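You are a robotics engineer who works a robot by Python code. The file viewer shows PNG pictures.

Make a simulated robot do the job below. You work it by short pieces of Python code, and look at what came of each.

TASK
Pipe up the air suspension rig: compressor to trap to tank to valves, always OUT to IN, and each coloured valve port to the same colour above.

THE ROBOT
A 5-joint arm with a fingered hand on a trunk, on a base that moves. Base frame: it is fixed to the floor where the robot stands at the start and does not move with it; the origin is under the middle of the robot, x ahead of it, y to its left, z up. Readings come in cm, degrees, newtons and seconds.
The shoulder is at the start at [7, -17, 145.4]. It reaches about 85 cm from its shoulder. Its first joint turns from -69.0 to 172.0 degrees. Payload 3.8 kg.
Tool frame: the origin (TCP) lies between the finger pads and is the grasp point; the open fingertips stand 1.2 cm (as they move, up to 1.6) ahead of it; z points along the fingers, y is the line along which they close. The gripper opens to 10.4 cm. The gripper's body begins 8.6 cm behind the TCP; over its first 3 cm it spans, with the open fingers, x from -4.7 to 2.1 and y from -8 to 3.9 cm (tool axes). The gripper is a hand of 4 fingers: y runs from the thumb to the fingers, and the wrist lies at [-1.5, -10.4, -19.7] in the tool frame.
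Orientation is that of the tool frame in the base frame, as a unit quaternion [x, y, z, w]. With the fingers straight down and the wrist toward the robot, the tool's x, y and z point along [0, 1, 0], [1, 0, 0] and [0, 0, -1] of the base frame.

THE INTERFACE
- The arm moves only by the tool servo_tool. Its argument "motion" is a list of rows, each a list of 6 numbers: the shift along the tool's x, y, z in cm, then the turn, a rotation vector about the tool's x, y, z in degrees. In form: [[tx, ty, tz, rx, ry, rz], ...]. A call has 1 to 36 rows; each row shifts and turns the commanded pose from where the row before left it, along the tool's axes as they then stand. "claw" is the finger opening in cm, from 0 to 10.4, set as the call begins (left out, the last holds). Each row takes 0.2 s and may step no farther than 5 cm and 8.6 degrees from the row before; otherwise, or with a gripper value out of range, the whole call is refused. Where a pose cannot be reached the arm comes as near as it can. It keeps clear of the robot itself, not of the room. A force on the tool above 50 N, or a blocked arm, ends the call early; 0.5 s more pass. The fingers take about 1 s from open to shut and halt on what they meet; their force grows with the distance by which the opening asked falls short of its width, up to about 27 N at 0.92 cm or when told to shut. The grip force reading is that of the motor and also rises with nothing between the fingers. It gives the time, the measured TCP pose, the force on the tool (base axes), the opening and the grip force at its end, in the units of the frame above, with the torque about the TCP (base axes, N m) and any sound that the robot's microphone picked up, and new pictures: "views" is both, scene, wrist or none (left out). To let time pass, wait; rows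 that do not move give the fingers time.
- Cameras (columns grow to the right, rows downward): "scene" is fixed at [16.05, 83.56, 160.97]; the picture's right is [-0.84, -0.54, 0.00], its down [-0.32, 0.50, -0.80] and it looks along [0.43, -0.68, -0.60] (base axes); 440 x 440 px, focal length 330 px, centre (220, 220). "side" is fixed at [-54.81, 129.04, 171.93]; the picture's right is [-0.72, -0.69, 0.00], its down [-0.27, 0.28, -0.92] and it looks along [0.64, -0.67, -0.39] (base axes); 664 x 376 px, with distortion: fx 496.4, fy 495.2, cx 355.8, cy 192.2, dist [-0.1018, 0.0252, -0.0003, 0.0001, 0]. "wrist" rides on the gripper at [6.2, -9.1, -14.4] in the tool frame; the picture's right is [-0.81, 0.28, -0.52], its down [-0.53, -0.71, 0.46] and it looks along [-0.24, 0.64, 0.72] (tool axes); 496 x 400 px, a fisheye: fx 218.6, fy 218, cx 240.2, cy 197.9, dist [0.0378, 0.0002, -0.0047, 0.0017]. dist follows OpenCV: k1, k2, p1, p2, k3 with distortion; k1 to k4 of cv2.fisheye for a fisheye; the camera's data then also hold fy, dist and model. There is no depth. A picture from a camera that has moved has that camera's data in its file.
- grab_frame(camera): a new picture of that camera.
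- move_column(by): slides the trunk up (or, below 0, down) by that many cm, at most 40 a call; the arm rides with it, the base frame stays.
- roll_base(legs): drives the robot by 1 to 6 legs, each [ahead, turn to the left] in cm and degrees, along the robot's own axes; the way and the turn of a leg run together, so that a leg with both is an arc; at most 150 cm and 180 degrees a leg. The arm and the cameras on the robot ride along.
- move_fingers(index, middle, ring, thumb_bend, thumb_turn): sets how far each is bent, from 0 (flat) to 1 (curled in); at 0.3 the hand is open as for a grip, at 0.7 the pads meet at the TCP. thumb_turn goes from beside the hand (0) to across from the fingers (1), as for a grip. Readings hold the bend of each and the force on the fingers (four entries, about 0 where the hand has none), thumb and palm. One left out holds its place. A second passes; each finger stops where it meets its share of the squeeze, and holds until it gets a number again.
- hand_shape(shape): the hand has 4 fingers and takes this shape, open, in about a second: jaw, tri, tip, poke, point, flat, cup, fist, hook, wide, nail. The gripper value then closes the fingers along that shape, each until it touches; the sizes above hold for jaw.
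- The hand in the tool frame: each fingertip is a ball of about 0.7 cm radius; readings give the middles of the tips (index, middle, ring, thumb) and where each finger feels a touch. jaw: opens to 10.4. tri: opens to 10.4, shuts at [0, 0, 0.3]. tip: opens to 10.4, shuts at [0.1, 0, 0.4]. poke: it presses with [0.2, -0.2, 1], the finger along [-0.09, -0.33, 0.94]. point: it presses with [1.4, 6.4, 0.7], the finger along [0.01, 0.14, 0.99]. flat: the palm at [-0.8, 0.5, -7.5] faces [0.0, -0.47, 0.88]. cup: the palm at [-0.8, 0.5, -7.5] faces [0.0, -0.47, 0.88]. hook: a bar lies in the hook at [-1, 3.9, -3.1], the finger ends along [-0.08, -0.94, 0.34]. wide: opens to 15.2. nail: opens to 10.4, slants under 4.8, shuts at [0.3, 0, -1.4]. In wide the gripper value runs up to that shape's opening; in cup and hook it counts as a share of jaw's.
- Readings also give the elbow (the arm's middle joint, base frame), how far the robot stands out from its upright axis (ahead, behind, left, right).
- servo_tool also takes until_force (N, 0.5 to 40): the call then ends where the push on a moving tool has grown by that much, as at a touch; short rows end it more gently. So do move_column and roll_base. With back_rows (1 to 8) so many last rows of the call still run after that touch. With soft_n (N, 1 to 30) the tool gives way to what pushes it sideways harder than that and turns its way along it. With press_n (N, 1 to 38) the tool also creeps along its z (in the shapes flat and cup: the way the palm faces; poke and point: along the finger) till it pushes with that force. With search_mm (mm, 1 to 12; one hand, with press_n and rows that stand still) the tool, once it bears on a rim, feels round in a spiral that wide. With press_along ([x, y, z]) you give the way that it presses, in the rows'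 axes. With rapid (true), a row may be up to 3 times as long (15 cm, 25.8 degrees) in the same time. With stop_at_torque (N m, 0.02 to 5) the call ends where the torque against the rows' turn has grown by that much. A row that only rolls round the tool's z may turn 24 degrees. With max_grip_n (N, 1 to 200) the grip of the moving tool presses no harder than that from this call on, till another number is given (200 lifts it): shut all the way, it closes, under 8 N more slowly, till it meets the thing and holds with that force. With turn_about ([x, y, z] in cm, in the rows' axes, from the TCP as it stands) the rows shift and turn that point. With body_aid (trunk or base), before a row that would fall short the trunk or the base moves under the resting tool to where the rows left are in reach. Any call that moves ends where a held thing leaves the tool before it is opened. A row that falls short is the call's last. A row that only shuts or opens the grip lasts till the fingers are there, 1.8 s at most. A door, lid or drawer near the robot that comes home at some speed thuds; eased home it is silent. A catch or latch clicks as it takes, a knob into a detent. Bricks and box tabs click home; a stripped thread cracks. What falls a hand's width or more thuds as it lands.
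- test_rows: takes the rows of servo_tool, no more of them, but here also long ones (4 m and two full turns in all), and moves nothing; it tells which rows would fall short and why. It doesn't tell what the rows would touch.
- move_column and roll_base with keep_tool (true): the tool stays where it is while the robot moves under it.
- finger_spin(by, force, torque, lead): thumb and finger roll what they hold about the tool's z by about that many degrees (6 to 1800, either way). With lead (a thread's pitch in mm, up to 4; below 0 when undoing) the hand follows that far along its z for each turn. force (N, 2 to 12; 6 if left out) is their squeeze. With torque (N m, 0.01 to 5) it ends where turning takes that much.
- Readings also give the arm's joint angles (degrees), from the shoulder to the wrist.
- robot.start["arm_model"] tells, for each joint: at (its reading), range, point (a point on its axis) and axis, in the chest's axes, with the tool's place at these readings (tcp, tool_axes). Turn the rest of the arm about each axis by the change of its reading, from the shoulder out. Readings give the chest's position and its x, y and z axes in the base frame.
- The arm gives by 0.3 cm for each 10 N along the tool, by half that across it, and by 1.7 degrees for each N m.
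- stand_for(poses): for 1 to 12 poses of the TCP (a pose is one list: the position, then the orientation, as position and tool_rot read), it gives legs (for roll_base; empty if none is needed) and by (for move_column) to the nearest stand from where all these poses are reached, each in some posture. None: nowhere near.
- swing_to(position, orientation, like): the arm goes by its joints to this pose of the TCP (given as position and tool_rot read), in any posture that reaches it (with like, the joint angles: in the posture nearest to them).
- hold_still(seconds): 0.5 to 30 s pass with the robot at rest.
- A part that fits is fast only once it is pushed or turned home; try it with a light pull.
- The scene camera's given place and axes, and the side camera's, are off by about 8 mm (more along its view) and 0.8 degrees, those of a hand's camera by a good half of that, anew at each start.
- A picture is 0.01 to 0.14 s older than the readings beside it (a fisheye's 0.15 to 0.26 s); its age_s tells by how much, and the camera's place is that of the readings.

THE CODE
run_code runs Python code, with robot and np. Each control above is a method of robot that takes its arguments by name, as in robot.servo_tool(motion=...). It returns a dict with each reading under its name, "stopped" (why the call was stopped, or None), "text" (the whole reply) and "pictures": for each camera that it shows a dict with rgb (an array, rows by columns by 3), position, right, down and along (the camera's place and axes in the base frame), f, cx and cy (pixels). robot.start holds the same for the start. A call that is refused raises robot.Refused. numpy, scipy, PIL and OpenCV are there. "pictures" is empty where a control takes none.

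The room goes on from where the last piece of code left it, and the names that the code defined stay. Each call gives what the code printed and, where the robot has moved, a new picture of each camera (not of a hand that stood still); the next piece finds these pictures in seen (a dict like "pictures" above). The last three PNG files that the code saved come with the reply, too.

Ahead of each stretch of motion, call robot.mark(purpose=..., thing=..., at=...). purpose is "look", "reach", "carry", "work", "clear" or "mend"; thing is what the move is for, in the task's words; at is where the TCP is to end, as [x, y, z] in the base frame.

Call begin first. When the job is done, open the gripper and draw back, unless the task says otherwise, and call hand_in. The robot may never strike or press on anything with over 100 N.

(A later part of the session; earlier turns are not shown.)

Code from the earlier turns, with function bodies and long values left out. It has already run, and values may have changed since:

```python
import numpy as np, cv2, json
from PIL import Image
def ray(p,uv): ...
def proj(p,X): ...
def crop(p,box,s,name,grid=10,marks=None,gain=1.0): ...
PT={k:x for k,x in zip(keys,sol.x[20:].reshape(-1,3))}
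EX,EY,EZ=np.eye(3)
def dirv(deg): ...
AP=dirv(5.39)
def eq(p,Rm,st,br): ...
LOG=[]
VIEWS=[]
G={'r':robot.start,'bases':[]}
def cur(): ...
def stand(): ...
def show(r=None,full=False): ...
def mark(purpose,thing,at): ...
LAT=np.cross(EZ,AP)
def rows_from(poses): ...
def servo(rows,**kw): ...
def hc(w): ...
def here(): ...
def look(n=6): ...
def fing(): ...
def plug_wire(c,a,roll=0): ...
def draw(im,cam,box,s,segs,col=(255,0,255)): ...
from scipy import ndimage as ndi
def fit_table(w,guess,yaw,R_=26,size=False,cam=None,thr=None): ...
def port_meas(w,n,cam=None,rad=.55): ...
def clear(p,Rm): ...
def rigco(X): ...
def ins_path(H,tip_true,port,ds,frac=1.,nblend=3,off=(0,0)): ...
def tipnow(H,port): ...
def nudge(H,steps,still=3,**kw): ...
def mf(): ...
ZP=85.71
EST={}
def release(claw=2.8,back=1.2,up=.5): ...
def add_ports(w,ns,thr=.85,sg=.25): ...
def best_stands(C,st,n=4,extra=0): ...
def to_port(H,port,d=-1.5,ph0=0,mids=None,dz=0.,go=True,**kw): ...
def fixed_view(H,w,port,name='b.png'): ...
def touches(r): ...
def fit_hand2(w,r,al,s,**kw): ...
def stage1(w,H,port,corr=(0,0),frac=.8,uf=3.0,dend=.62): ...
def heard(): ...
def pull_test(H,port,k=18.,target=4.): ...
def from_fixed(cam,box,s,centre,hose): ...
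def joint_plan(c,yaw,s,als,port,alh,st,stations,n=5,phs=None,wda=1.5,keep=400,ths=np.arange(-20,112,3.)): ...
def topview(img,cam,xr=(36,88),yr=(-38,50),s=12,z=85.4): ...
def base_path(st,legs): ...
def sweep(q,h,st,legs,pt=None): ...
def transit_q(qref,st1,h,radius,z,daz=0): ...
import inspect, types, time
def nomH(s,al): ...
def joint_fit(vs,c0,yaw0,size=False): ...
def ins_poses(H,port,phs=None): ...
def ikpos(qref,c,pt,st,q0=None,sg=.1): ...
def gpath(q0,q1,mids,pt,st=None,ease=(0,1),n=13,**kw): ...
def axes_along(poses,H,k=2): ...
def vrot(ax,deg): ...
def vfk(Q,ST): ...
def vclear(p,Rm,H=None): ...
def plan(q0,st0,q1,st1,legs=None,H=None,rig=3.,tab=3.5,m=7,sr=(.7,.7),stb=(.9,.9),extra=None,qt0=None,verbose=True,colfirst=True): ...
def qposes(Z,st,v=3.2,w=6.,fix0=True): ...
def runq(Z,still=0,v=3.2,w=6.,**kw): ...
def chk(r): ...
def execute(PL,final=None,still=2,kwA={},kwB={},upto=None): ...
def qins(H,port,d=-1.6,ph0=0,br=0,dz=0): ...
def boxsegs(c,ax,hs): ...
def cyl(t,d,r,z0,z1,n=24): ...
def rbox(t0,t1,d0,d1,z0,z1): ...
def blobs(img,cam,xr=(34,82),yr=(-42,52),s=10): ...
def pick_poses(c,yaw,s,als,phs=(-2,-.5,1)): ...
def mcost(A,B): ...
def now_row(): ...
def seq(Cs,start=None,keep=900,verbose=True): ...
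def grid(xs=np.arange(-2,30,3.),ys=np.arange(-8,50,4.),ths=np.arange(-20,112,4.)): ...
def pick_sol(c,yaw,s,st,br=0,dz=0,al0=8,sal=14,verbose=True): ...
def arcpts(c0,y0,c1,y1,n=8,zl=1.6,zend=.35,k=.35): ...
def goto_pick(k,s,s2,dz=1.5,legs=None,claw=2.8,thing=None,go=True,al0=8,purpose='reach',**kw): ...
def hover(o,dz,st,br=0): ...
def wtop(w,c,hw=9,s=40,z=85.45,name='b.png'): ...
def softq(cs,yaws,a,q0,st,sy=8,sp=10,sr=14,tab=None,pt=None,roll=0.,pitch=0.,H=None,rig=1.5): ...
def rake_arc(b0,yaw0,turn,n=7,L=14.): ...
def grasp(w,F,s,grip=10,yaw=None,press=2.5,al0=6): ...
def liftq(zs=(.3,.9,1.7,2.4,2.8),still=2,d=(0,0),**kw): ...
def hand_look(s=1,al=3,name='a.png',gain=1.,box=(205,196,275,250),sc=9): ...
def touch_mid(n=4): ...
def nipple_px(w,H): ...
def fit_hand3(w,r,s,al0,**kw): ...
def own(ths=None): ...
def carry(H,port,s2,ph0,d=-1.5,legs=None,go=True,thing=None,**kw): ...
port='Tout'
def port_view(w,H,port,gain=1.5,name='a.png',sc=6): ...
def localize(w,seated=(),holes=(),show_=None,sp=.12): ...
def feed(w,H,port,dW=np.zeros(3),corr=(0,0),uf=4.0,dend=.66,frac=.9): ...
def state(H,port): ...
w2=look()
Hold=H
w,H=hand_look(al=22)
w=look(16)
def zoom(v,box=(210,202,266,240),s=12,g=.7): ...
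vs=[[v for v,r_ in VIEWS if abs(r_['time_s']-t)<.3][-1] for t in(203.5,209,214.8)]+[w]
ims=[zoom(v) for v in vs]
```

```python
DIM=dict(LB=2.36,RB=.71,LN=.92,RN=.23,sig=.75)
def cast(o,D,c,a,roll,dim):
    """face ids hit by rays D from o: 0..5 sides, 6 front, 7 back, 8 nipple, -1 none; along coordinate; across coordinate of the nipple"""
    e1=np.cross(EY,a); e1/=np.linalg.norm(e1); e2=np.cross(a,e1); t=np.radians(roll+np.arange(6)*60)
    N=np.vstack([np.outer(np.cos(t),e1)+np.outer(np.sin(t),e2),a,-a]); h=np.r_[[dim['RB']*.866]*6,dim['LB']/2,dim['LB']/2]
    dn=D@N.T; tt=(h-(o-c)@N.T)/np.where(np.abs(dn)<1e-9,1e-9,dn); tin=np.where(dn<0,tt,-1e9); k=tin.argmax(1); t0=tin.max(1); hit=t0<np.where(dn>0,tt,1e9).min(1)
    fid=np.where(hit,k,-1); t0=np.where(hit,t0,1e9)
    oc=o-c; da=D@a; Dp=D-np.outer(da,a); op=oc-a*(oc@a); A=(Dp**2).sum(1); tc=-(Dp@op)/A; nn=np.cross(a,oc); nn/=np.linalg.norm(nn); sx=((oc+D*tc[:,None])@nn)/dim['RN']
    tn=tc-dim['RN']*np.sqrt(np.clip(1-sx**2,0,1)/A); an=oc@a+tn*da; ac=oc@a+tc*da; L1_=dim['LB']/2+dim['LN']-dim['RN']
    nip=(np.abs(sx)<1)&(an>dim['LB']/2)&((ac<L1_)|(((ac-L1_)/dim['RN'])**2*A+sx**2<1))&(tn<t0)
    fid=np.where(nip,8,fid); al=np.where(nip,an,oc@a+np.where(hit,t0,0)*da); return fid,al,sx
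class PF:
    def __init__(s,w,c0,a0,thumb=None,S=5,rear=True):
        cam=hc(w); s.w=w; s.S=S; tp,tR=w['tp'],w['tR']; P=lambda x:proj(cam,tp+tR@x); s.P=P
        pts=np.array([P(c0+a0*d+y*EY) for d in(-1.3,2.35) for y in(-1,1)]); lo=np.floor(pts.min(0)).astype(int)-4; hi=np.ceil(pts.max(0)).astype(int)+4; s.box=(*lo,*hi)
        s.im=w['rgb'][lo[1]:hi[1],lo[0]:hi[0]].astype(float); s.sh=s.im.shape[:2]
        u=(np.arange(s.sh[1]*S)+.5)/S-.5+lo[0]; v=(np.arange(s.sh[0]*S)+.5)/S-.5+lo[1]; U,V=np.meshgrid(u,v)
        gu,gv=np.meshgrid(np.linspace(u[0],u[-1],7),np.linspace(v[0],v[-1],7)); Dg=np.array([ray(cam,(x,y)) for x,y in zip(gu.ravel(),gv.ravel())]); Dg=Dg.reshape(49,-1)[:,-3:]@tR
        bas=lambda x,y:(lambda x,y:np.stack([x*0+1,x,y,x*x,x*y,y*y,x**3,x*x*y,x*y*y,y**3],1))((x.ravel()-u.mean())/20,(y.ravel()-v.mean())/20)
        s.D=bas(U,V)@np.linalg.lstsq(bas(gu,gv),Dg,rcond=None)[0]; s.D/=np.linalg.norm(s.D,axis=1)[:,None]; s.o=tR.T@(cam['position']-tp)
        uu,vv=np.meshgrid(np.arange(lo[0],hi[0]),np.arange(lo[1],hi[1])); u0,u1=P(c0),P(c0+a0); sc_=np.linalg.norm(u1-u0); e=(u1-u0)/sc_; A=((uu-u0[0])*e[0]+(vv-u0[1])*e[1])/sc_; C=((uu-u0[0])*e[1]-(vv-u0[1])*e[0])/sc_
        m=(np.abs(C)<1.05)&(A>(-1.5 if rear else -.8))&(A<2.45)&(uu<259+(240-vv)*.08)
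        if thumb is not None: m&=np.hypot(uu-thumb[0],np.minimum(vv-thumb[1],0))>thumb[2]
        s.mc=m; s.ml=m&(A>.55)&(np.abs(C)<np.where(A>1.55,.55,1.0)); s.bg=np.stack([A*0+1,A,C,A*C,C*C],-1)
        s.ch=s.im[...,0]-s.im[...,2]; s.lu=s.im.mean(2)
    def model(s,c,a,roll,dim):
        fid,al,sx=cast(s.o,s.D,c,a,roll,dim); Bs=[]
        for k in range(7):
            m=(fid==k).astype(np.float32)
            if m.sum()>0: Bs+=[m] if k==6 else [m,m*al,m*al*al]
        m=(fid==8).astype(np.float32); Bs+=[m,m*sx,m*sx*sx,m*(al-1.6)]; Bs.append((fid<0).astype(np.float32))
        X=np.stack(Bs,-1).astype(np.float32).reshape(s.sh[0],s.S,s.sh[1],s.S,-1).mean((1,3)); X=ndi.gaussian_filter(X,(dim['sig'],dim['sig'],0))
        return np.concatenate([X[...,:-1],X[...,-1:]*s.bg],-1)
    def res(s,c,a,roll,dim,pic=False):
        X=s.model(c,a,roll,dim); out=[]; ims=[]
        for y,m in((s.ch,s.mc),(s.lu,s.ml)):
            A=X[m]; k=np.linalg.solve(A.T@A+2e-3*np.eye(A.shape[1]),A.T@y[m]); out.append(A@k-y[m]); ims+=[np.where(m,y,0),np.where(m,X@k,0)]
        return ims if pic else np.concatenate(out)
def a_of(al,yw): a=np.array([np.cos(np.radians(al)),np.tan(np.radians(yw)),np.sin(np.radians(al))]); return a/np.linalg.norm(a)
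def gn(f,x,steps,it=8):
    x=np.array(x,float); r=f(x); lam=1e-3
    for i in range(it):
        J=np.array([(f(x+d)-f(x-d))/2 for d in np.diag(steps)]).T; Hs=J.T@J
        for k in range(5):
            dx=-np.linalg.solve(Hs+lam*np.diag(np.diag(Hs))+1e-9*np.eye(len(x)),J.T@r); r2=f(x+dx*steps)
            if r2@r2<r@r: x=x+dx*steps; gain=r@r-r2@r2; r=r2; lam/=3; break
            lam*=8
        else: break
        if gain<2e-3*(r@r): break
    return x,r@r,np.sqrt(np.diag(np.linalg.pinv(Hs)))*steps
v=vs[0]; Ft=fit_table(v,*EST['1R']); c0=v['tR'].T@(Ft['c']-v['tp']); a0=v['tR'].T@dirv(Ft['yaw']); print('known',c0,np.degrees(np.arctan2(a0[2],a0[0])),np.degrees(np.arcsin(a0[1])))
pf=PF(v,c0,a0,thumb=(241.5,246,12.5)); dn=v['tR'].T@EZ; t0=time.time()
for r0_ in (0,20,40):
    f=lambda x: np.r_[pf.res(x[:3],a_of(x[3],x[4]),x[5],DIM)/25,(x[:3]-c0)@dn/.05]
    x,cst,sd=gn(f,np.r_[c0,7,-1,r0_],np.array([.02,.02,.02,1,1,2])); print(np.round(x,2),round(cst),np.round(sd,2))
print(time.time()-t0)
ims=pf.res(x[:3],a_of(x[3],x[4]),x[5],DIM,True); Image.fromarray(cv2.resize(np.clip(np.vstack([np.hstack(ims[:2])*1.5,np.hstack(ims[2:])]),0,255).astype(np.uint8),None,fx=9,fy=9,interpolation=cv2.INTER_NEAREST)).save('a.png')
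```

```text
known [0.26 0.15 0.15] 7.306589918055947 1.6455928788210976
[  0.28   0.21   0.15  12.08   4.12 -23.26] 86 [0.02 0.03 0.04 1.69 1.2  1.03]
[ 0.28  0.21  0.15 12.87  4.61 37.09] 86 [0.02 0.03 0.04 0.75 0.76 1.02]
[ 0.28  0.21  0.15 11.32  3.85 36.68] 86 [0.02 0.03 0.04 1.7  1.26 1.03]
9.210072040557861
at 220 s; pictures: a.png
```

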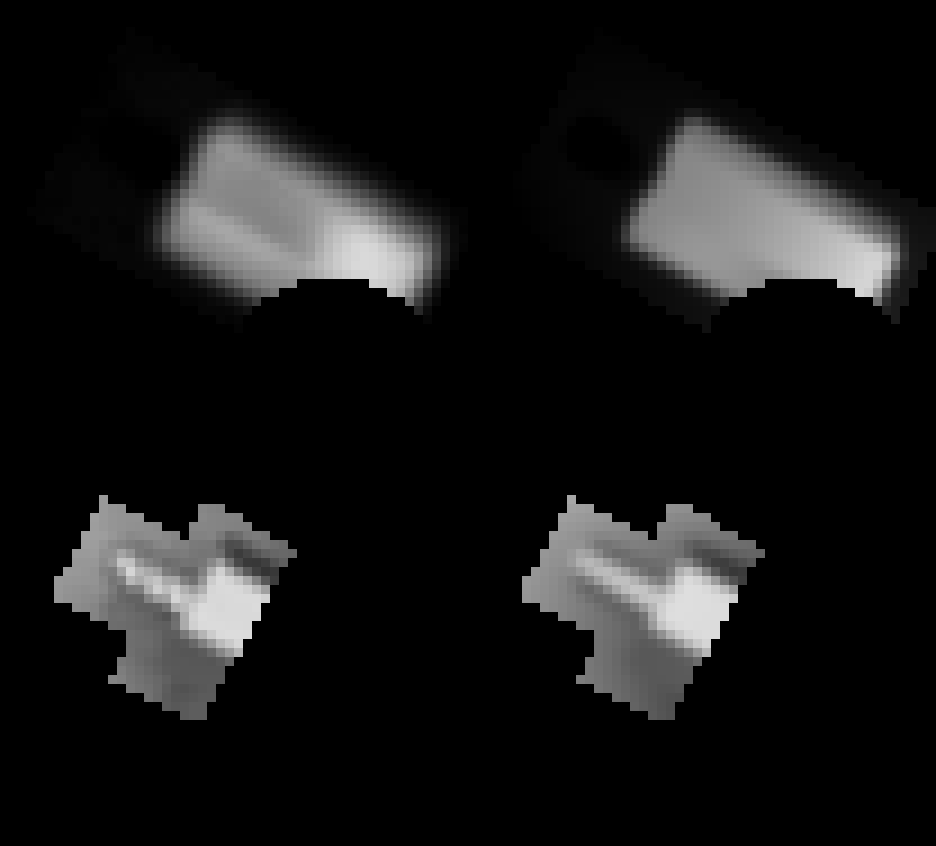

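```python
DIM=dict(LB=2.36,RB=.71,LN=.92,RN=.23,sig=.7,sgc=1.2)
def _model(s,c,a,roll,dim):
    fid,al,sx=cast(s.o,s.D,c,a,roll,dim); Bs=[]
    for k in range(7):
        m=(fid==k).astype(np.float32)
        if m.sum()>0: Bs+=[m] if k==6 else [m,m*al,m*al*al]
    m=(fid==8).astype(np.float32); Bs+=[m,m*sx,m*sx*sx,m*(al-1.6)]; Bs.append((fid<0).astype(np.float32))
    X=np.stack(Bs,-1).astype(np.float32).reshape(s.sh[0],s.S,s.sh[1],s.S,-1).mean((1,3))
    return [np.concatenate([Y[...,:-1],Y[...,-1:]*s.bg],-1) for g in(dim['sgc'],dim['sig']) for Y in [ndi.gaussian_filter(X,(g,g,0))]]
def _res(s,c,a,roll,dim,pic=False):
    out=[]; ims=[]
    for X,y,m in zip(s.model(c,a,roll,dim),(s.ch,s.lu),(s.mc,s.ml)):
        A=X[m]; k=np.linalg.solve(A.T@A+1e-2*np.eye(A.shape[1]),A.T@y[m]); out.append(A@k-y[m]); ims+=[np.where(m,y,0),np.where(m,X@k,0)]
    return ims if pic else np.concatenate(out)
PF.model=_model; PF.res=_res
_init=PF.__init__
def newpf(v,c0,a0,thumb=None,free=False,S=4):
    pf=PF(v,c0,a0,thumb=thumb,S=S); pf.lu=pf.im@np.array([.299,.587,.114])
    if free:
        lo=pf.box; uu,vv=np.meshgrid(np.arange(lo[0],lo[2]),np.arange(lo[1],lo[3])); A,C=pf.bg[...,1],pf.bg[...,2]
        pf.mc=(np.abs(C)<1.1)&(A>-1.6)&(A<2.45); pf.ml=pf.mc&(A>.3)&(np.abs(C)<np.where(A>1.55,.55,1.0))
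    return pf
V=lambda t:[v for v,r_ in VIEWS if abs(r_['time_s']-t)<.4][-1]
cands_=[(V(184),'3L',(57.95,36.4),85),(V(184),'4L',(53.95,42.5),95.7),(V(191),'6L',(52.5,21.2),96),(V(182),'3L',(57.95,36.4),85),(V(182),'4L',(53.95,42.5),95.7),(V(203.5),'1R',(74.47,32.31),73.3),(VIEWS[26][0],'1L',(73.4,27.03),92.3),(VIEWS[2][0],'2L',(67.47,37.5),95),(VIEWS[1][0],'2L',(67.47,37.5),95),(VIEWS[1][0],'3L',(58.09,36.03),95.3),(VIEWS[3][0],'3L',(58.09,36.03),95.3),(VIEWS[27][0],'5L',(64.46,20.07),73.8)]
ims=[]
for v,k,xy,yw in cands_:
    u=proj(hc(v),np.r_[xy,ZP]).astype(int); print(k,u,np.round(np.linalg.norm(hc(v)['position']-np.r_[xy,ZP]),1),end='; ')
    if 30<u[0]<466 and 30<u[1]<370: ims.append(crop(v,(u[0]-28,u[1]-28,u[0]+28,u[1]+28),5,None,grid=0))
    else: ims.append(np.zeros((280,280,3),np.uint8))
Image.fromarray(np.vstack([np.hstack(ims[i:i+4]) for i in(0,4,8)])).save('a.png')
```

```text
3L [143  67] 21.2; 4L [165  18] 26.3; 6L [ 19 135] 23.1; 3L [147  50] 19.3; 4L [164  10] 25.4; 1R [237 229] 19.2; 1L [240 235] 19.4; 2L [239 246] 20.0; 2L [241 271] 25.9; 3L [221 353] 24.2; 3L [209 354] 17.0; 5L [288 365] 17.1;
at 220 s; pictures: a.png
```

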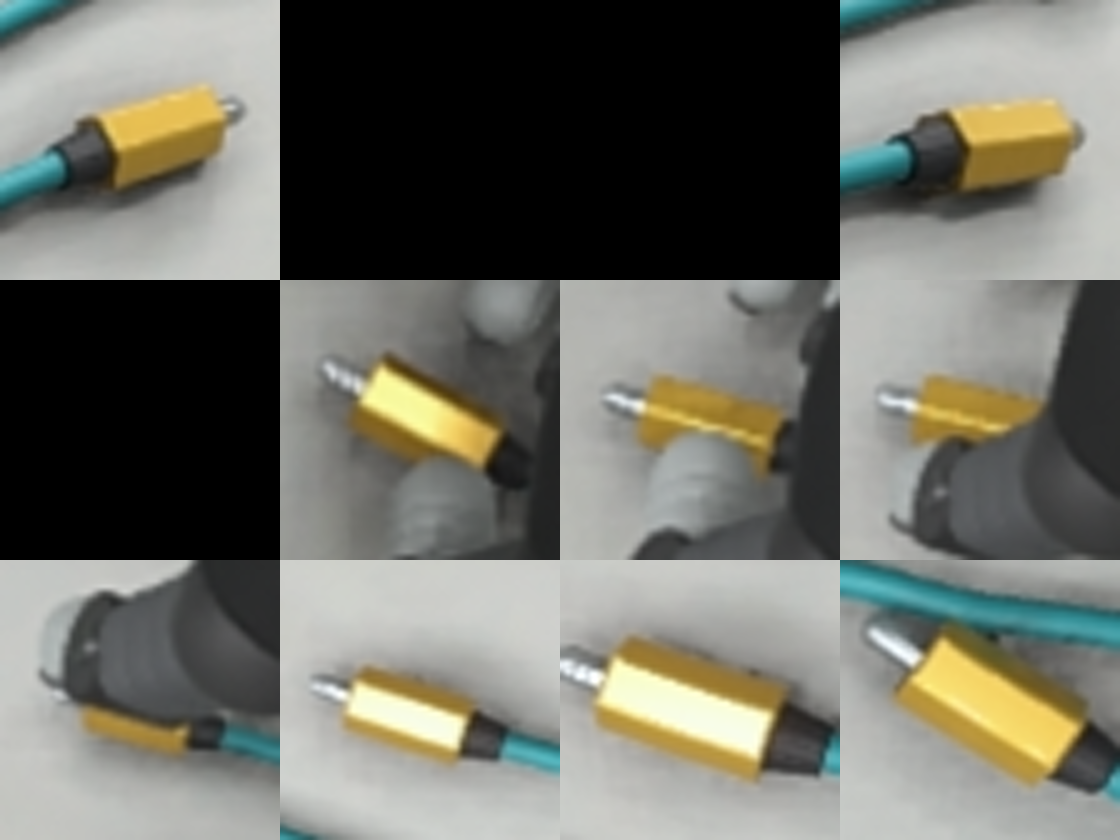

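```python
t0=time.time(); TV=[]
for i in (0,3,5,9,10,11):
    v,k,xy,yw=cands_[i]; Ft=fit_table(v,np.r_[xy,ZP],yw,R_=34); c0=v['tR'].T@(Ft['c']-v['tp']); a0=v['tR'].T@dirv(Ft['yaw'])
    pf=newpf(v,c0,a0,thumb=(241.5,246,12.5) if i==5 else None,free=i!=5)
    if i in(0,3): pf.mc&=pf.bg[...,1]>-.35
    if i==11: pf.mc&=(pf.im[...,1]-pf.im[...,0]<8); pf.ml&=ndi.binary_erosion(pf.im[...,1]-pf.im[...,0]<8,iterations=2)
    TV.append(dict(pf=pf,v=v,x=np.r_[Ft['c'][:2],Ft['yaw'],0]))
def tres(T,x,dim,pitch=0,z=85.68):
    v=T['v']; a=dirv(x[2])*np.cos(np.radians(pitch))+EZ*np.sin(np.radians(pitch)); return T['pf'].res(v['tR'].T@(np.r_[x[:2],z]-v['tp']),v['tR'].T@a,x[3],dim)/25
for T in TV:
    r0_=min(range(0,60,6),key=lambda r_:(tres(T,np.r_[T['x'][:3],r_],DIM)**2).sum()); T['x'][3]=r0_
ks=['LB','RB','LN','RN','sig','sgc']
for it in range(3):
    for T in TV: T['x'],T['c'],_=gn(lambda x:tres(T,x,DIM),T['x'],np.array([.03,.03,1,2]),4)
    x,cst,sd=gn(lambda x:np.concatenate([tres(T,T['x'],dict(zip(ks,x))) for T in TV]),[DIM[k] for k in ks],np.array([.03,.02,.03,.02,.05,.05]),3); DIM=dict(zip(ks,x)); print(np.round(x,3),round(cst))
for T in TV:
    x,cst,sd=gn(lambda x:tres(T,x[:4],DIM,x[4]),np.r_[T['x'],0],np.array([.03,.03,1,2,2]),5); print(np.round(x,1),round(cst),round(T['c']),np.round(sd[4],1))
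print(time.time()-t0)
```

```text
[2.4  0.7  0.9  0.21 0.64 1.34] 435
[2.4  0.7  0.9  0.21 0.64 1.35] 431
[2.4  0.69 0.9  0.2  0.65 1.36] 429
[57.9 36.6 81.6 54.4  3.6] 36 37 2.5
[58.  36.6 80.   4.9 -0.1] 19 19 0.6
[74.6 32.3 72.1 37.  -2.4] 72 74 1.8
[57.7 36.3 94.5 -3.4  4.4] 46 48 3.4
[58.  36.2 94.6 -3.5  3.7] 160 170 1.6
[64.5 20.  73.6 -1.7  0. ] 83 81 1.3
24.367990970611572
at 220 s; pictures: none, as the robot has not moved
```

```python
LB,RB,LN=2.40,.70,.90; DIM.update(LB=2.4,RB=.7,LN=.9,RN=.2)
def thumb_px(v):
    """top of the thumb tip in the picture"""
    return (244.3,237.0,12.6)
def photo_fit(v,mid,H0,prior=None,rolls=(0,20,40),pic=None,sm=.06):
    pf=newpf(v,H0['c'],H0['a'],thumb=thumb_px(v),S=4)
    def un(x):
        a=a_of(x[3],x[4]); n=np.cross(a,EY); n/=np.linalg.norm(n); return mid+x[0]*a+x[1]*EY+x[2]*n,a
    def f(x):
        r=pf.res(*un(x),x[5],DIM)/G['pn']; pr=[x[1]/sm,x[2]/sm]
        if prior is not None: pr+=[(x[3]-prior[0])/prior[1],(x[4]-prior[2])/prior[3]]
        return np.r_[r,pr]
    x0=np.r_[(H0['c']-mid)@H0['a'],0,0,H0['al'],H0['yaw'],0]; G['pn']=20.; st_=np.array([.03,.02,.02,1.5,1,2.5])
    sol=[gn(f,np.r_[x0[:5],r_],st_,5) for r_ in rolls]; x,cst,sd=min(sol,key=lambda z:z[1])
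    G['pn']=20*np.sqrt(cst/35); x,cst,sd=gn(f,x,st_,5); c,a=un(x)
    if pic:
        ims=pf.res(c,a,x[5],DIM,True); Image.fromarray(cv2.resize(np.clip(np.vstack([np.hstack(ims[:2])*2,np.hstack(ims[2:])*1.5]),0,255).astype(np.uint8),None,fx=8,fy=8,interpolation=cv2.INTER_NEAREST)).save(pic)
    print('photo al %.1f yaw %.1f roll %.0f'%(x[3],x[4],x[5]),'x',np.round(x[:3],2),'sd',np.round(sd[3:5],1),'tip',np.round(c+a*(LB/2+LN),2),'noise %.0f'%G['pn'],[(round(z[0][3]),round(z[1])) for z in sol])
    return dict(H0,c=c,a=a,tip=c+a*(LB/2+LN),al=x[3],yaw=x[4],roll=x[5],segs=plug_wire(v['tp']+v['tR']@c,v['tR']@a,x[5]))
mid=np.array([.31,-.155,-1.49])
for t,H0 in((209,Hold),(214.8,Hold),(218.7,H),(220.1,H)):
    print(t,end=' '); Hn=photo_fit(V(t),mid,H0,pic='a.png')
```

```text
209 photo al 11.9 yaw -2.0 roll -21 x [ 0.24  0.11 -0.08] sd [2.7 2.2] tip [ 2.62 -0.13 -1.09] noise 52 [(18, 235), (28, 721), (23, 307)]
214.8 photo al 11.4 yaw -2.1 roll 34 x [ 0.4   0.13 -0.1 ] sd [3.1 2.3] tip [ 2.78 -0.12 -1.09] noise 28 [(12, 68), (12, 77), (12, 68)]
218.7 photo al 10.9 yaw -12.2 roll 33 x [ 0.28  0.09 -0.07] sd [2.4 1.9] tip [ 2.61 -0.57 -1.12] noise 28 [(13, 132), (11, 71), (11, 70)]
220.1 photo al 10.1 yaw -11.8 roll 33 x [ 0.34  0.1  -0.07] sd [2.6 1.9] tip [ 2.68 -0.55 -1.14] noise 31 [(13, 165), (11, 84), (11, 84)]
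at 220 s; pictures: a.png
```

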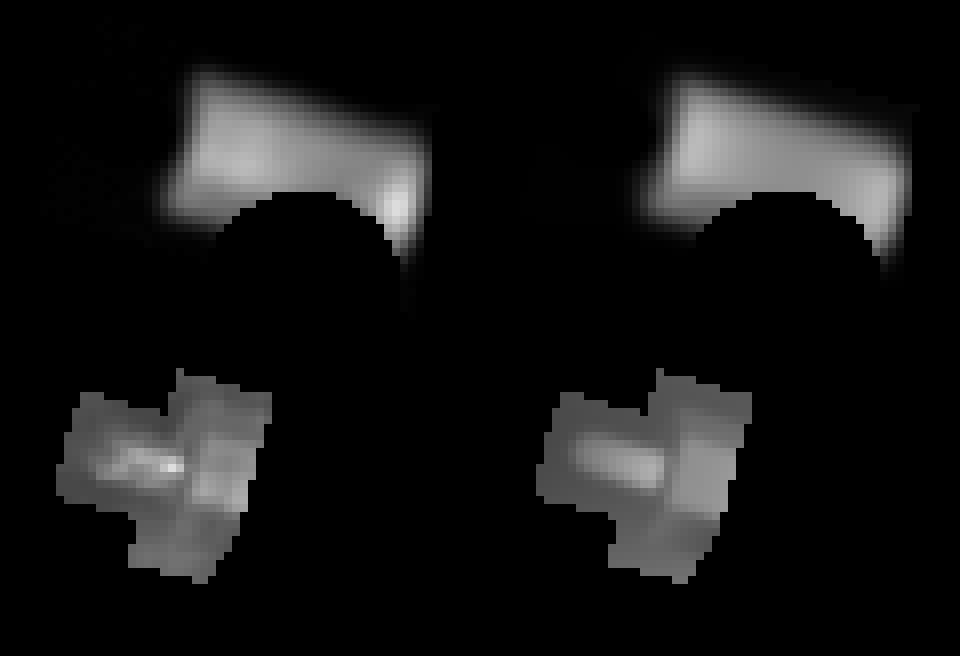

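```python
def seated_off(v,n):
    """apparent offset of a seated plug: across the line of sight, and along its axis"""
    c=PT[n]-AP*LB/2; cam=hc(v); rd=c-cam['position']; e=np.cross(AP,rd); e/=np.linalg.norm(e); T=v['tR'].T
    pf=newpf(v,T@(c-v['tp']),T@AP,free=True); A,C=pf.bg[...,1],pf.bg[...,2]; pf.mc=(np.abs(C)<1.1)&(A>-1.0)&(A<.85); pf.ml=pf.mc.copy()
    f=lambda x: np.r_[pf.res(T@(c+x[0]*e-v['tp']),T@(AP+e*np.radians(x[2])),x[1],DIM)/25,x[2]/2]
    r0_=min(range(0,60,6),key=lambda r_:(f([0,r_,0])**2).sum()); x,cst,sd=gn(f,[0,r0_,0],np.array([.03,2,1]),6)
    return e,x,sd,cst
def localize2(v,seated=(),holes=(),sp=.1):
    cam0=hc(v); A=[np.eye(3)/sp]; b=[np.zeros(3)]; M=np.array([LAT,AP,EZ]); info=[]
    for n in seated:
        uv=proj(cam0,PT[n]-AP*LB/2)
        if not(34<uv[0]<460 and 24<uv[1]<378): continue
        e,x,sd,cst=seated_off(v,n); off=x[0]+np.radians(x[2])*LB/2*.5; A.append((M@e)[None]/.05); b.append([-off/.05]); info.append((n,np.round(M@e,2).tolist(),np.round(x,2).tolist(),round(cst)))
    for n in holes:
        uv0=proj(cam0,PT[n])
        if 8<uv0[0]<488 and 8<uv0[1]<392:
            uv,sc_,d_,_=port_meas(v,n)
            if sc_>.85: J=np.array([(proj(cam0,PT[n]-.1*m)-uv0)/.1 for m in M]).T; A.append(J/.4); b.append((uv-uv0)/.4); info.append((n,np.round(d_,2).tolist()))
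    A=np.vstack(A); x=np.linalg.lstsq(A,np.concatenate(b),rcond=None)[0]; print('hand shift',np.round(x,2),'sd',np.round(np.sqrt(np.diag(np.linalg.inv(A.T@A))),2),info); return x@M
for t in (214.8,218.7,220.1): dW=localize2(V(t),['Cout','Kin'])
H=photo_fit(w,mid,Hn,prior=(7,3,-10,5))
print('tip rel',rigco(w['tp']+w['tR']@H['tip']+dW)-rigco(PT[port]),'axis yaw/pitch',np.degrees(np.arcsin([(w['tR']@H['a'])@LAT,(w['tR']@H['a'])[2]])))
v=V(214.8); H_=photo_fit(v,mid,Hold,prior=(7,3,-4,4)); print('first try, tip rel',rigco(v['tp']+v['tR']@H_['tip']+localize2(v,['Cout','Kin']))-rigco(PT[port]),'then moved by (+0.06, +0.04)')
```

```text
hand shift [0.07 0.   0.03] sd [0.04 0.1  0.06] [('Cout', [0.99, 0.0, 0.11], [-0.1, 37.42, 0.44], 84), ('Kin', [0.67, 0.0, -0.74], [0.01, 44.78, -3.07], 27)]
hand shift [0.09 0.   0.02] sd [0.04 0.1  0.06] [('Cout', [0.99, 0.0, 0.12], [-0.12, 37.24, 0.52], 94), ('Kin', [0.67, 0.0, -0.74], [-0.02, 37.28, -2.8], 48)]
hand shift [ 0.07  0.   -0.06] sd [0.04 0.1  0.06] [('Cout', [0.99, 0.0, 0.12], [-0.07, 37.19, 0.31], 82), ('Kin', [0.68, -0.0, -0.74], [-0.07, 44.5, -3.04], 31)]
photo al 8.8 yaw -11.9 roll 33 x [ 0.36  0.09 -0.07] sd [1.9 1.6] tip [ 2.7  -0.57 -1.19] noise 31 [(10, 82), (10, 82), (10, 82)]
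tip rel [ 0.44 -0.5   0.2 ] axis yaw/pitch [10.9   4.85]
photo al 9.0 yaw -3.6 roll -26 x [ 0.43  0.12 -0.1 ] sd [1.9 1.5] tip [ 2.82 -0.19 -1.19] noise 28 [(10, 69), (10, 81), (10, 69)]
hand shift [0.07 0.   0.03] sd [0.04 0.1  0.06] [('Cout', [0.99, 0.0, 0.11], [-0.1, 37.42, 0.44], 84), ('Kin', [0.67, 0.0, -0.74], [0.01, 44.78, -3.07], 27)]
first try, tip rel [ 0.05 -1.29  0.14] then moved by (+0.06, +0.04)
at 220 s; pictures: none, as the robot has not moved
```

```python
def aim(w,H,port,dW,d=-.4,frac=.8,corr=(0,0),n=3):
    tt=w['tp']+w['tR']@H['tip']+dW; e=rigco(tt)-rigco(PT[port]); ds=list(np.linspace(e[1],d,n+1)[1:])
    poses=ins_path(H,tt,port,ds,frac=frac,off=corr,nblend=n); print('clear',np.array([clear(*x) for x in poses]).min(0),np.round(eq(*poses[-1],stand(),0)[1]))
    servo(rows_from(poses)+[[0]*6]*2)
def measure(H,port,seated=(),holes=(),prior=None,pic=None):
    w=look(10); H=photo_fit(w,touch_mid(6),H,prior=prior,rolls=(H.get('roll',0),) if 'roll' in H else (0,20,40),pic=pic); dW=localize2(w,seated,holes)
    print('tip rel',np.round(rigco(w['tp']+w['tR']@H['tip']+dW)-rigco(PT[port]),2),'axis left/up',np.round(np.degrees(np.arcsin([(w['tR']@H['a'])@LAT,(w['tR']@H['a'])[2]])),1)); return w,H,dW
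aim(w,H,port,dW,d=-.5,frac=.7,corr=(-.03,0),n=4)
w,H,dW=measure(H,port,['Cout','Kin'],prior=(7,3,-10,5))
Image.fromarray(zoom(w,(200,190,270,250),10)).save('a.png')
```

```text
clear [0.94 1.44] [  17.   31.   53. -100.  146.]
photo al 8.0 yaw -4.8 roll 34 x [ 0.51  0.09 -0.09] sd [2.  1.7] tip [ 2.9  -0.29 -1.2 ] noise 23 [(8, 48)]
hand shift [ 0.06  0.   -0.02] sd [0.04 0.1  0.06] [('Cout', [0.99, -0.0, 0.12], [-0.07, 40.82, 0.26], 373), ('Kin', [0.66, -0.0, -0.76], [-0.03, 49.14, -2.81], 58)]
tip rel [-0.37 -0.39  0.04] axis left/up [-3.6  2.1]
at 225 s; pictures: scene, wrist, side, a.png
```

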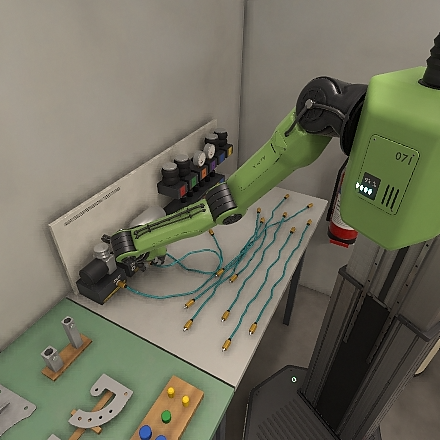

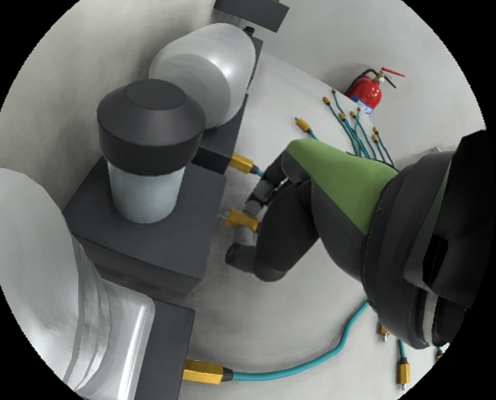

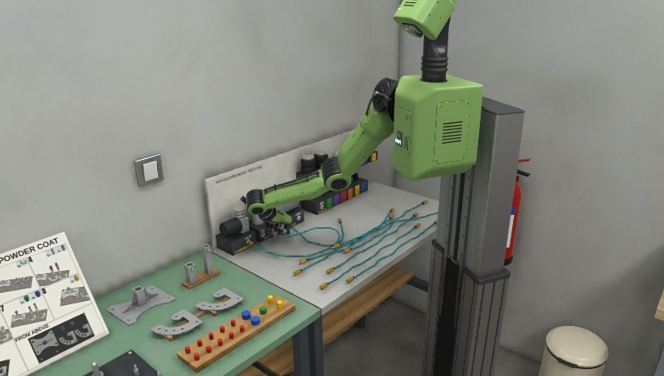

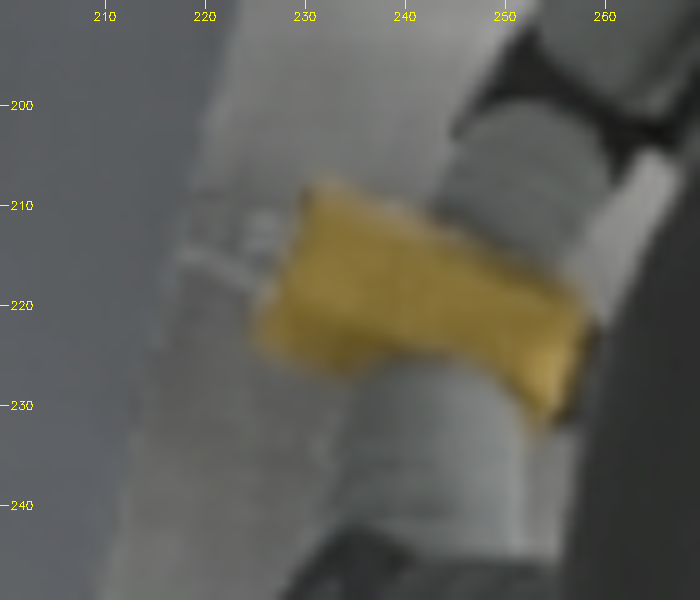

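```python
def feed(w,H,port,dW=np.zeros(3),corr=(0,0),uf=4.0,dend=.7,frac=0.):
    tt=w['tp']+w['tR']@H['tip']+dW; e=rigco(tt)-rigco(PT[port]); n=3 if e[1]<-.7 else 2
    ds=list(np.linspace(e[1],-.33,n+1)[1:])+list(np.arange(-.18,dend,.14))
    poses=ins_path(H,tt,port,ds,frac=frac,off=corr,nblend=n); G['dW']=tt-(lambda p,Rm:p+Rm@H['tip'])(*here()); print('clear',np.array([clear(*x) for x in poses]).min(0))
    mark('work','plug into '+port,poses[-1][0])
    servo(rows_from(poses)+[[0]*6]*2,until_force=uf,back_rows=2); state(H,port); print([l for l in G['r']['text'].split('\n') if 'row' in l],len(poses)-1)
feed(w,H,port,dW,corr=(-.05,0))
w2=look(); Image.fromarray(zoom(w2,(200,190,270,250),10)).save('a.png')
```

```text
clear [0.64 1.37]
t 227.3 None | tip [-0.01  0.04 -0.15] F lat/in/up [ 0.  -1.6 -0.2] gf 27.6 w 0.58 [] [0.32, 0.43, -1.4] [0.26, -0.81, -1.46]
['a touch in row 7; it went on from row 10'] 9
at 227 s; pictures: scene, wrist, side, a.png
```

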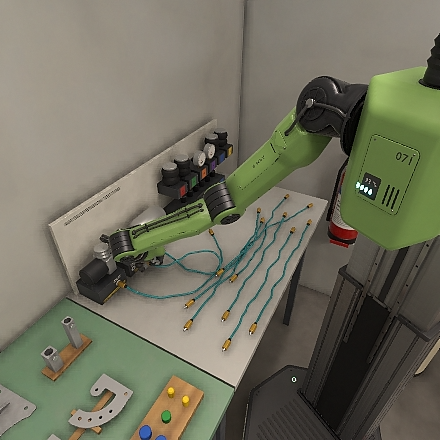

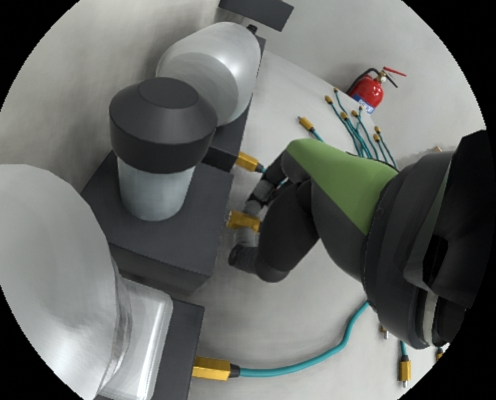

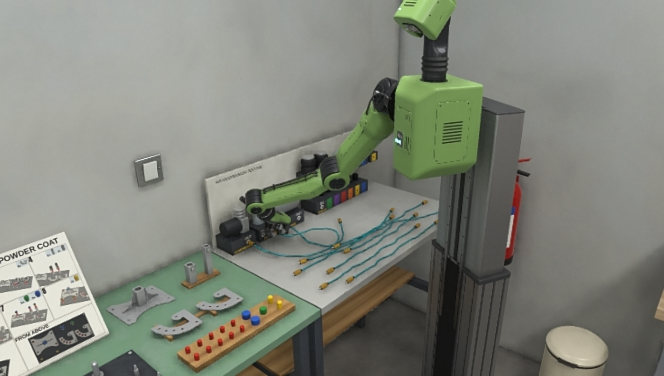

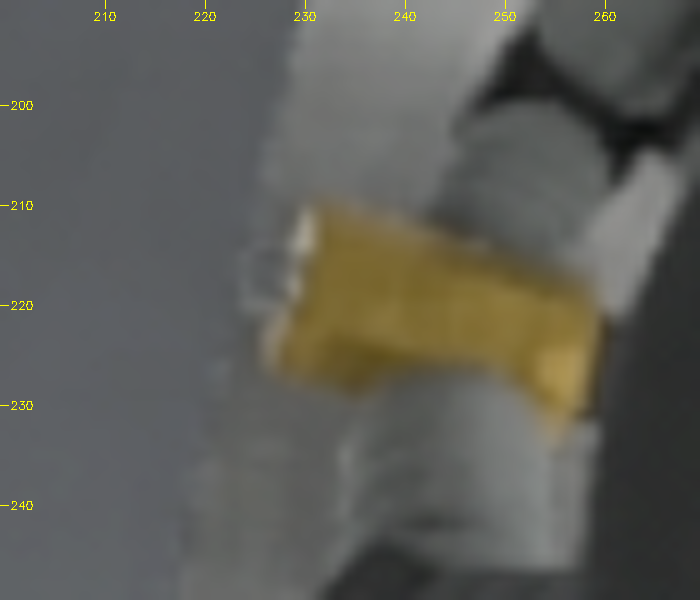

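```python
w,H,dW=measure(H,port,['Cout','Kin'],prior=(7,3,-10,5)); print(G['r']['wrist_torque'],w['parts'])
cam=hc(w); cam['position']=cam['position']+dW
segs=rbox(25,34,0,9,85,90.0)+rbox(10.5,24,0,9,85,90.0)+rbox(35.5,46,0,9,85,90.0)+H['segs']
b2=(150,130,290,330); vb=dict(w); vb['rgb']=np.clip(255*(w['rgb']/255.)**.6,0,255).astype(np.uint8); A=crop(vb,b2,4,None,grid=20); Image.fromarray(np.hstack([A,draw(A.copy(),cam,b2,4,segs)])).save('a.png')
```

```text
photo al 10.2 yaw -8.3 roll 31 x [ 0.37  0.08 -0.08] sd [1.6 1.3] tip [ 2.74 -0.43 -1.11] noise 22 [(11, 41)]
hand shift [ 0.03  0.   -0.01] sd [0.04 0.1  0.06] [('Cout', [0.99, 0.0, 0.11], [-0.03, 38.26, 0.03], 391), ('Kin', [0.65, 0.0, -0.76], [0.01, 49.08, -3.05], 133)]
tip rel [ 0.1  -0.12 -0.21] axis left/up [-0.1 -0.4]
[0.02, -0.07, -0.01] [[-0.13 -0.04 -0.02]
 [ 0.05 -0.01 -0.06]
 [ 0.08  0.04  0.08]]
at 227 s; pictures: a.png
```

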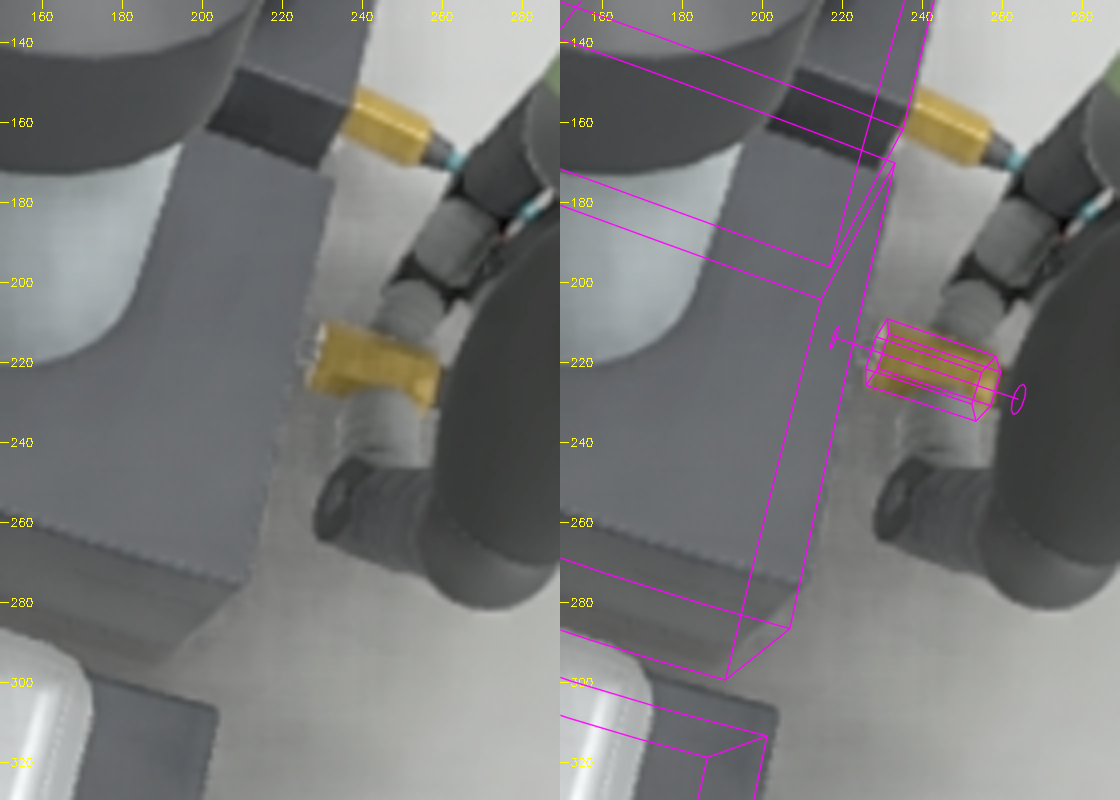

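```python
def feel(H,port,pts,press=2.5,still=2):
    p0,R0=here(); mark('work','feel the plug into '+port,p0+.4*AP)
    nudge(H,[(l,0,u) for l,u in pts],still=still,press_n=press,press_along=[float(x) for x in R0.T@AP]); state(H,port); print([l for l in G['r']['text'].split('\n') if 'row' in l or 'press' in l])
def circle(c,r,n=7,a0=0,turns=1.): return [(c[0]+r*np.cos(t),c[1]+r*np.sin(t)) for t in np.radians(a0+np.arange(1,n+1)*360*turns/n)]
G['dW']=w['tp']+w['tR']@H['tip']+dW-(lambda p,Rm:p+Rm@H['tip'])(*here())
cc=(-.12,.2)
feel(H,port,[(-.06,.1),cc]+circle(cc,.17,6,90)+[cc])
w2=look(); Image.fromarray(zoom(w2,(200,190,270,250),10)).save('a.png')
```

```text
t 229.7 None | tip [-0.01  0.09  0.01] F lat/in/up [-0.7 -3.   0.9] gf 27.0 w 0.59 [] [0.31, 0.49, -1.45] [0.26, -0.73, -1.49]
[]
at 230 s; pictures: scene, wrist, side, a.png
```

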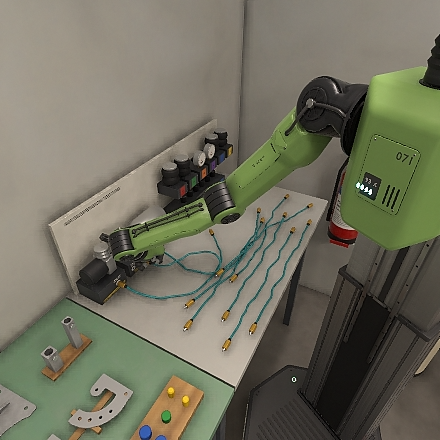

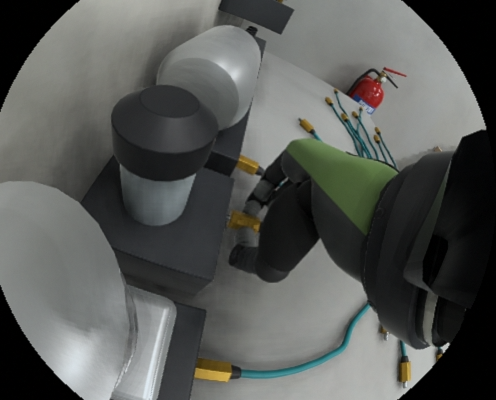

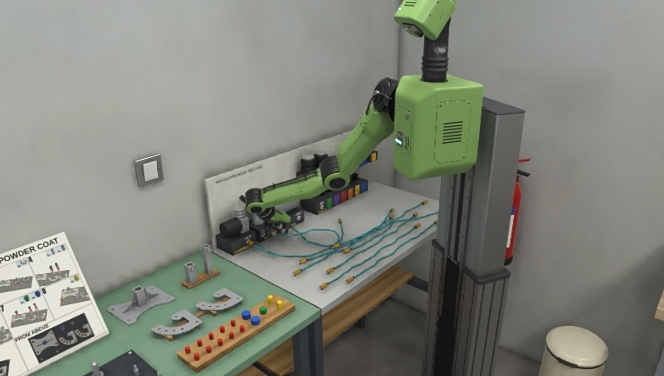

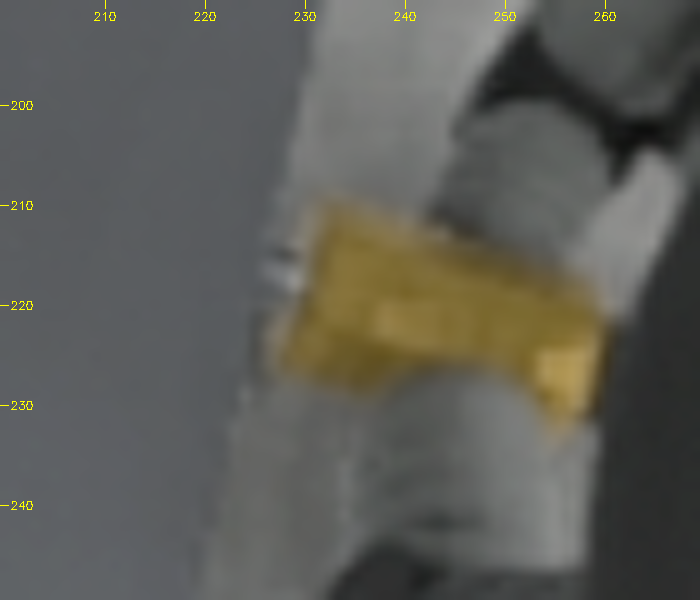

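```python
mark('work','press the plug home in Tout',cur()[0]+.8*AP)
nudge(H,[(-.05*min(1,i/2),.12*i,.07*min(1,i/2)+.01*i) for i in range(1,7)],still=2,until_force=9); state(H,port); print([l for l in G['r']['text'].split('\n') if 'row' in l or 'press' in l])
w2=look(); Image.fromarray(zoom(w2,(200,190,270,250),10)).save('a.png')
```

```text
t 231.5 None | tip [0.01 0.47 0.08] F lat/in/up [-0.2 -8.6  0. ] gf 27.1 w 0.59 [] [0.3, 0.49, -1.33] [0.25, -0.8, -1.48]
[]
at 232 s; pictures: scene, wrist, side, a.png
```

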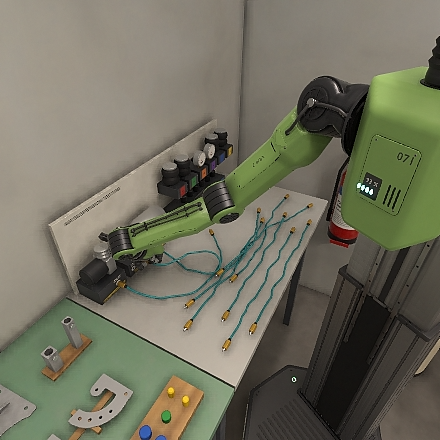

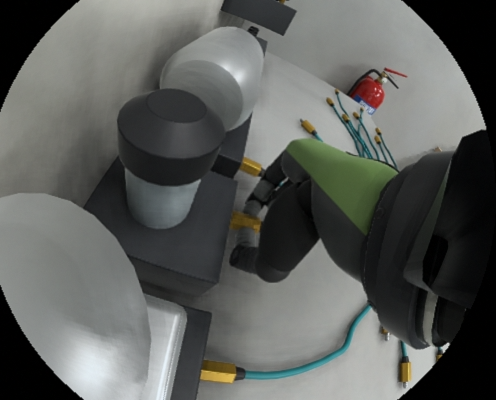

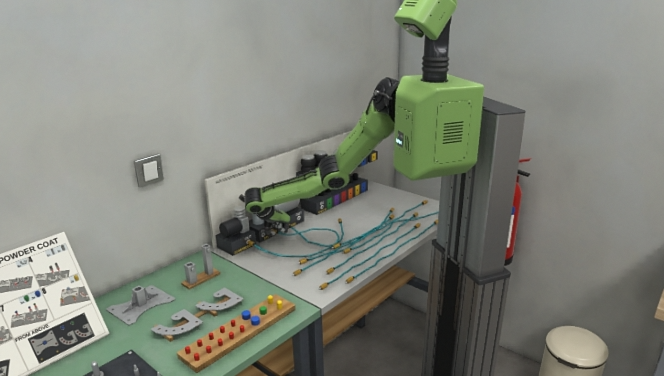

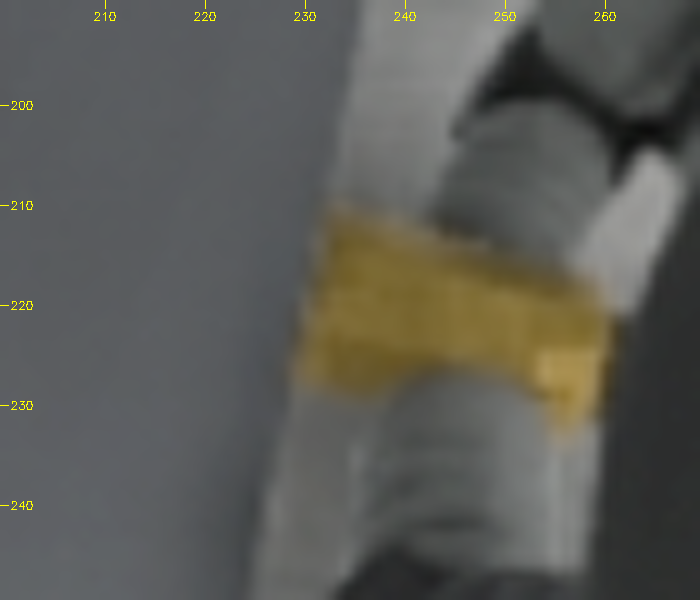

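```python
nudge(H,[(0,.12*i,.012*i) for i in range(1,9)],still=2,until_force=11); state(H,port); print([l for l in G['r']['text'].split('\n') if 'row' in l or 'press' in l], G['r']['wrist_torque'])
w2=look(); Image.fromarray(zoom(w2,(200,190,270,250),10)).save('a.png')
```

```text
t 233.7 None | tip [-0.01  1.12  0.02] F lat/in/up [ -0.  -14.8  -2.5] gf 27.4 w 0.59 ['heard: snap'] [0.38, 0.52, -1.34] [0.17, -0.83, -1.5]
[] [0.03, -0.24, 0.02]
at 234 s; pictures: scene, wrist, side, a.png
```

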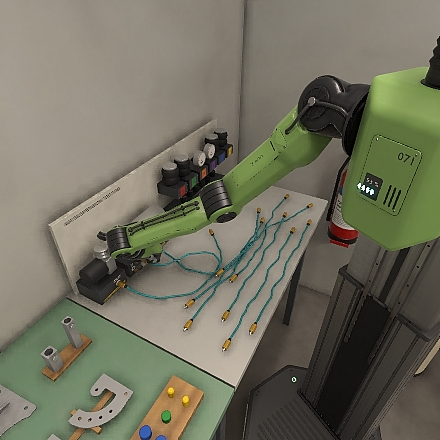

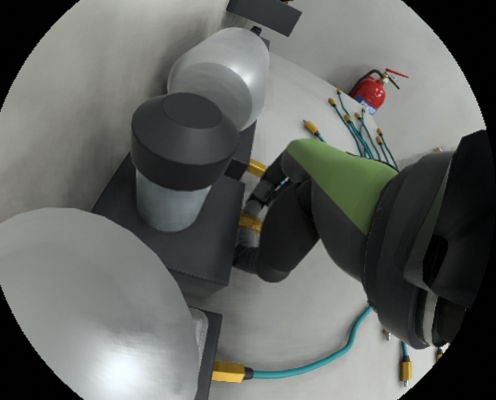

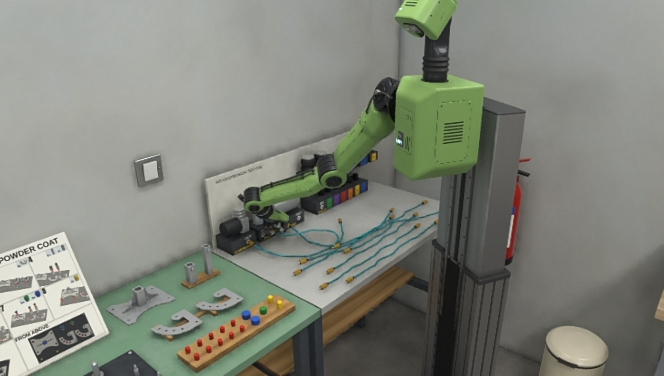

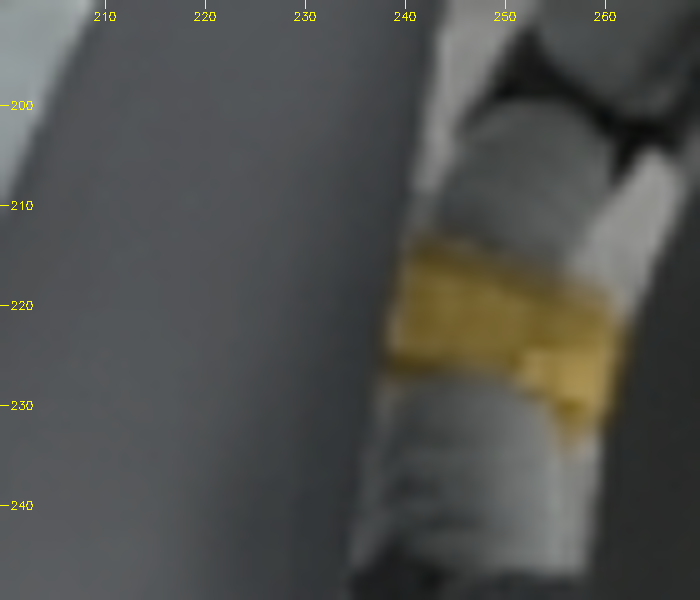

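```python
f_=pull_test(H,port)
if f_>2.5:
    mark('clear','plug in '+port,cur()[0]-1.2*AP+.5*EZ); release(); show()
SEATED=['Cout','Kin','Tout']
```

```text
pull [ 0.5  -0.36  0.5 ] [-0.07  0.73 -0.05] [] None
at 235 s; pictures: scene, wrist, side
```

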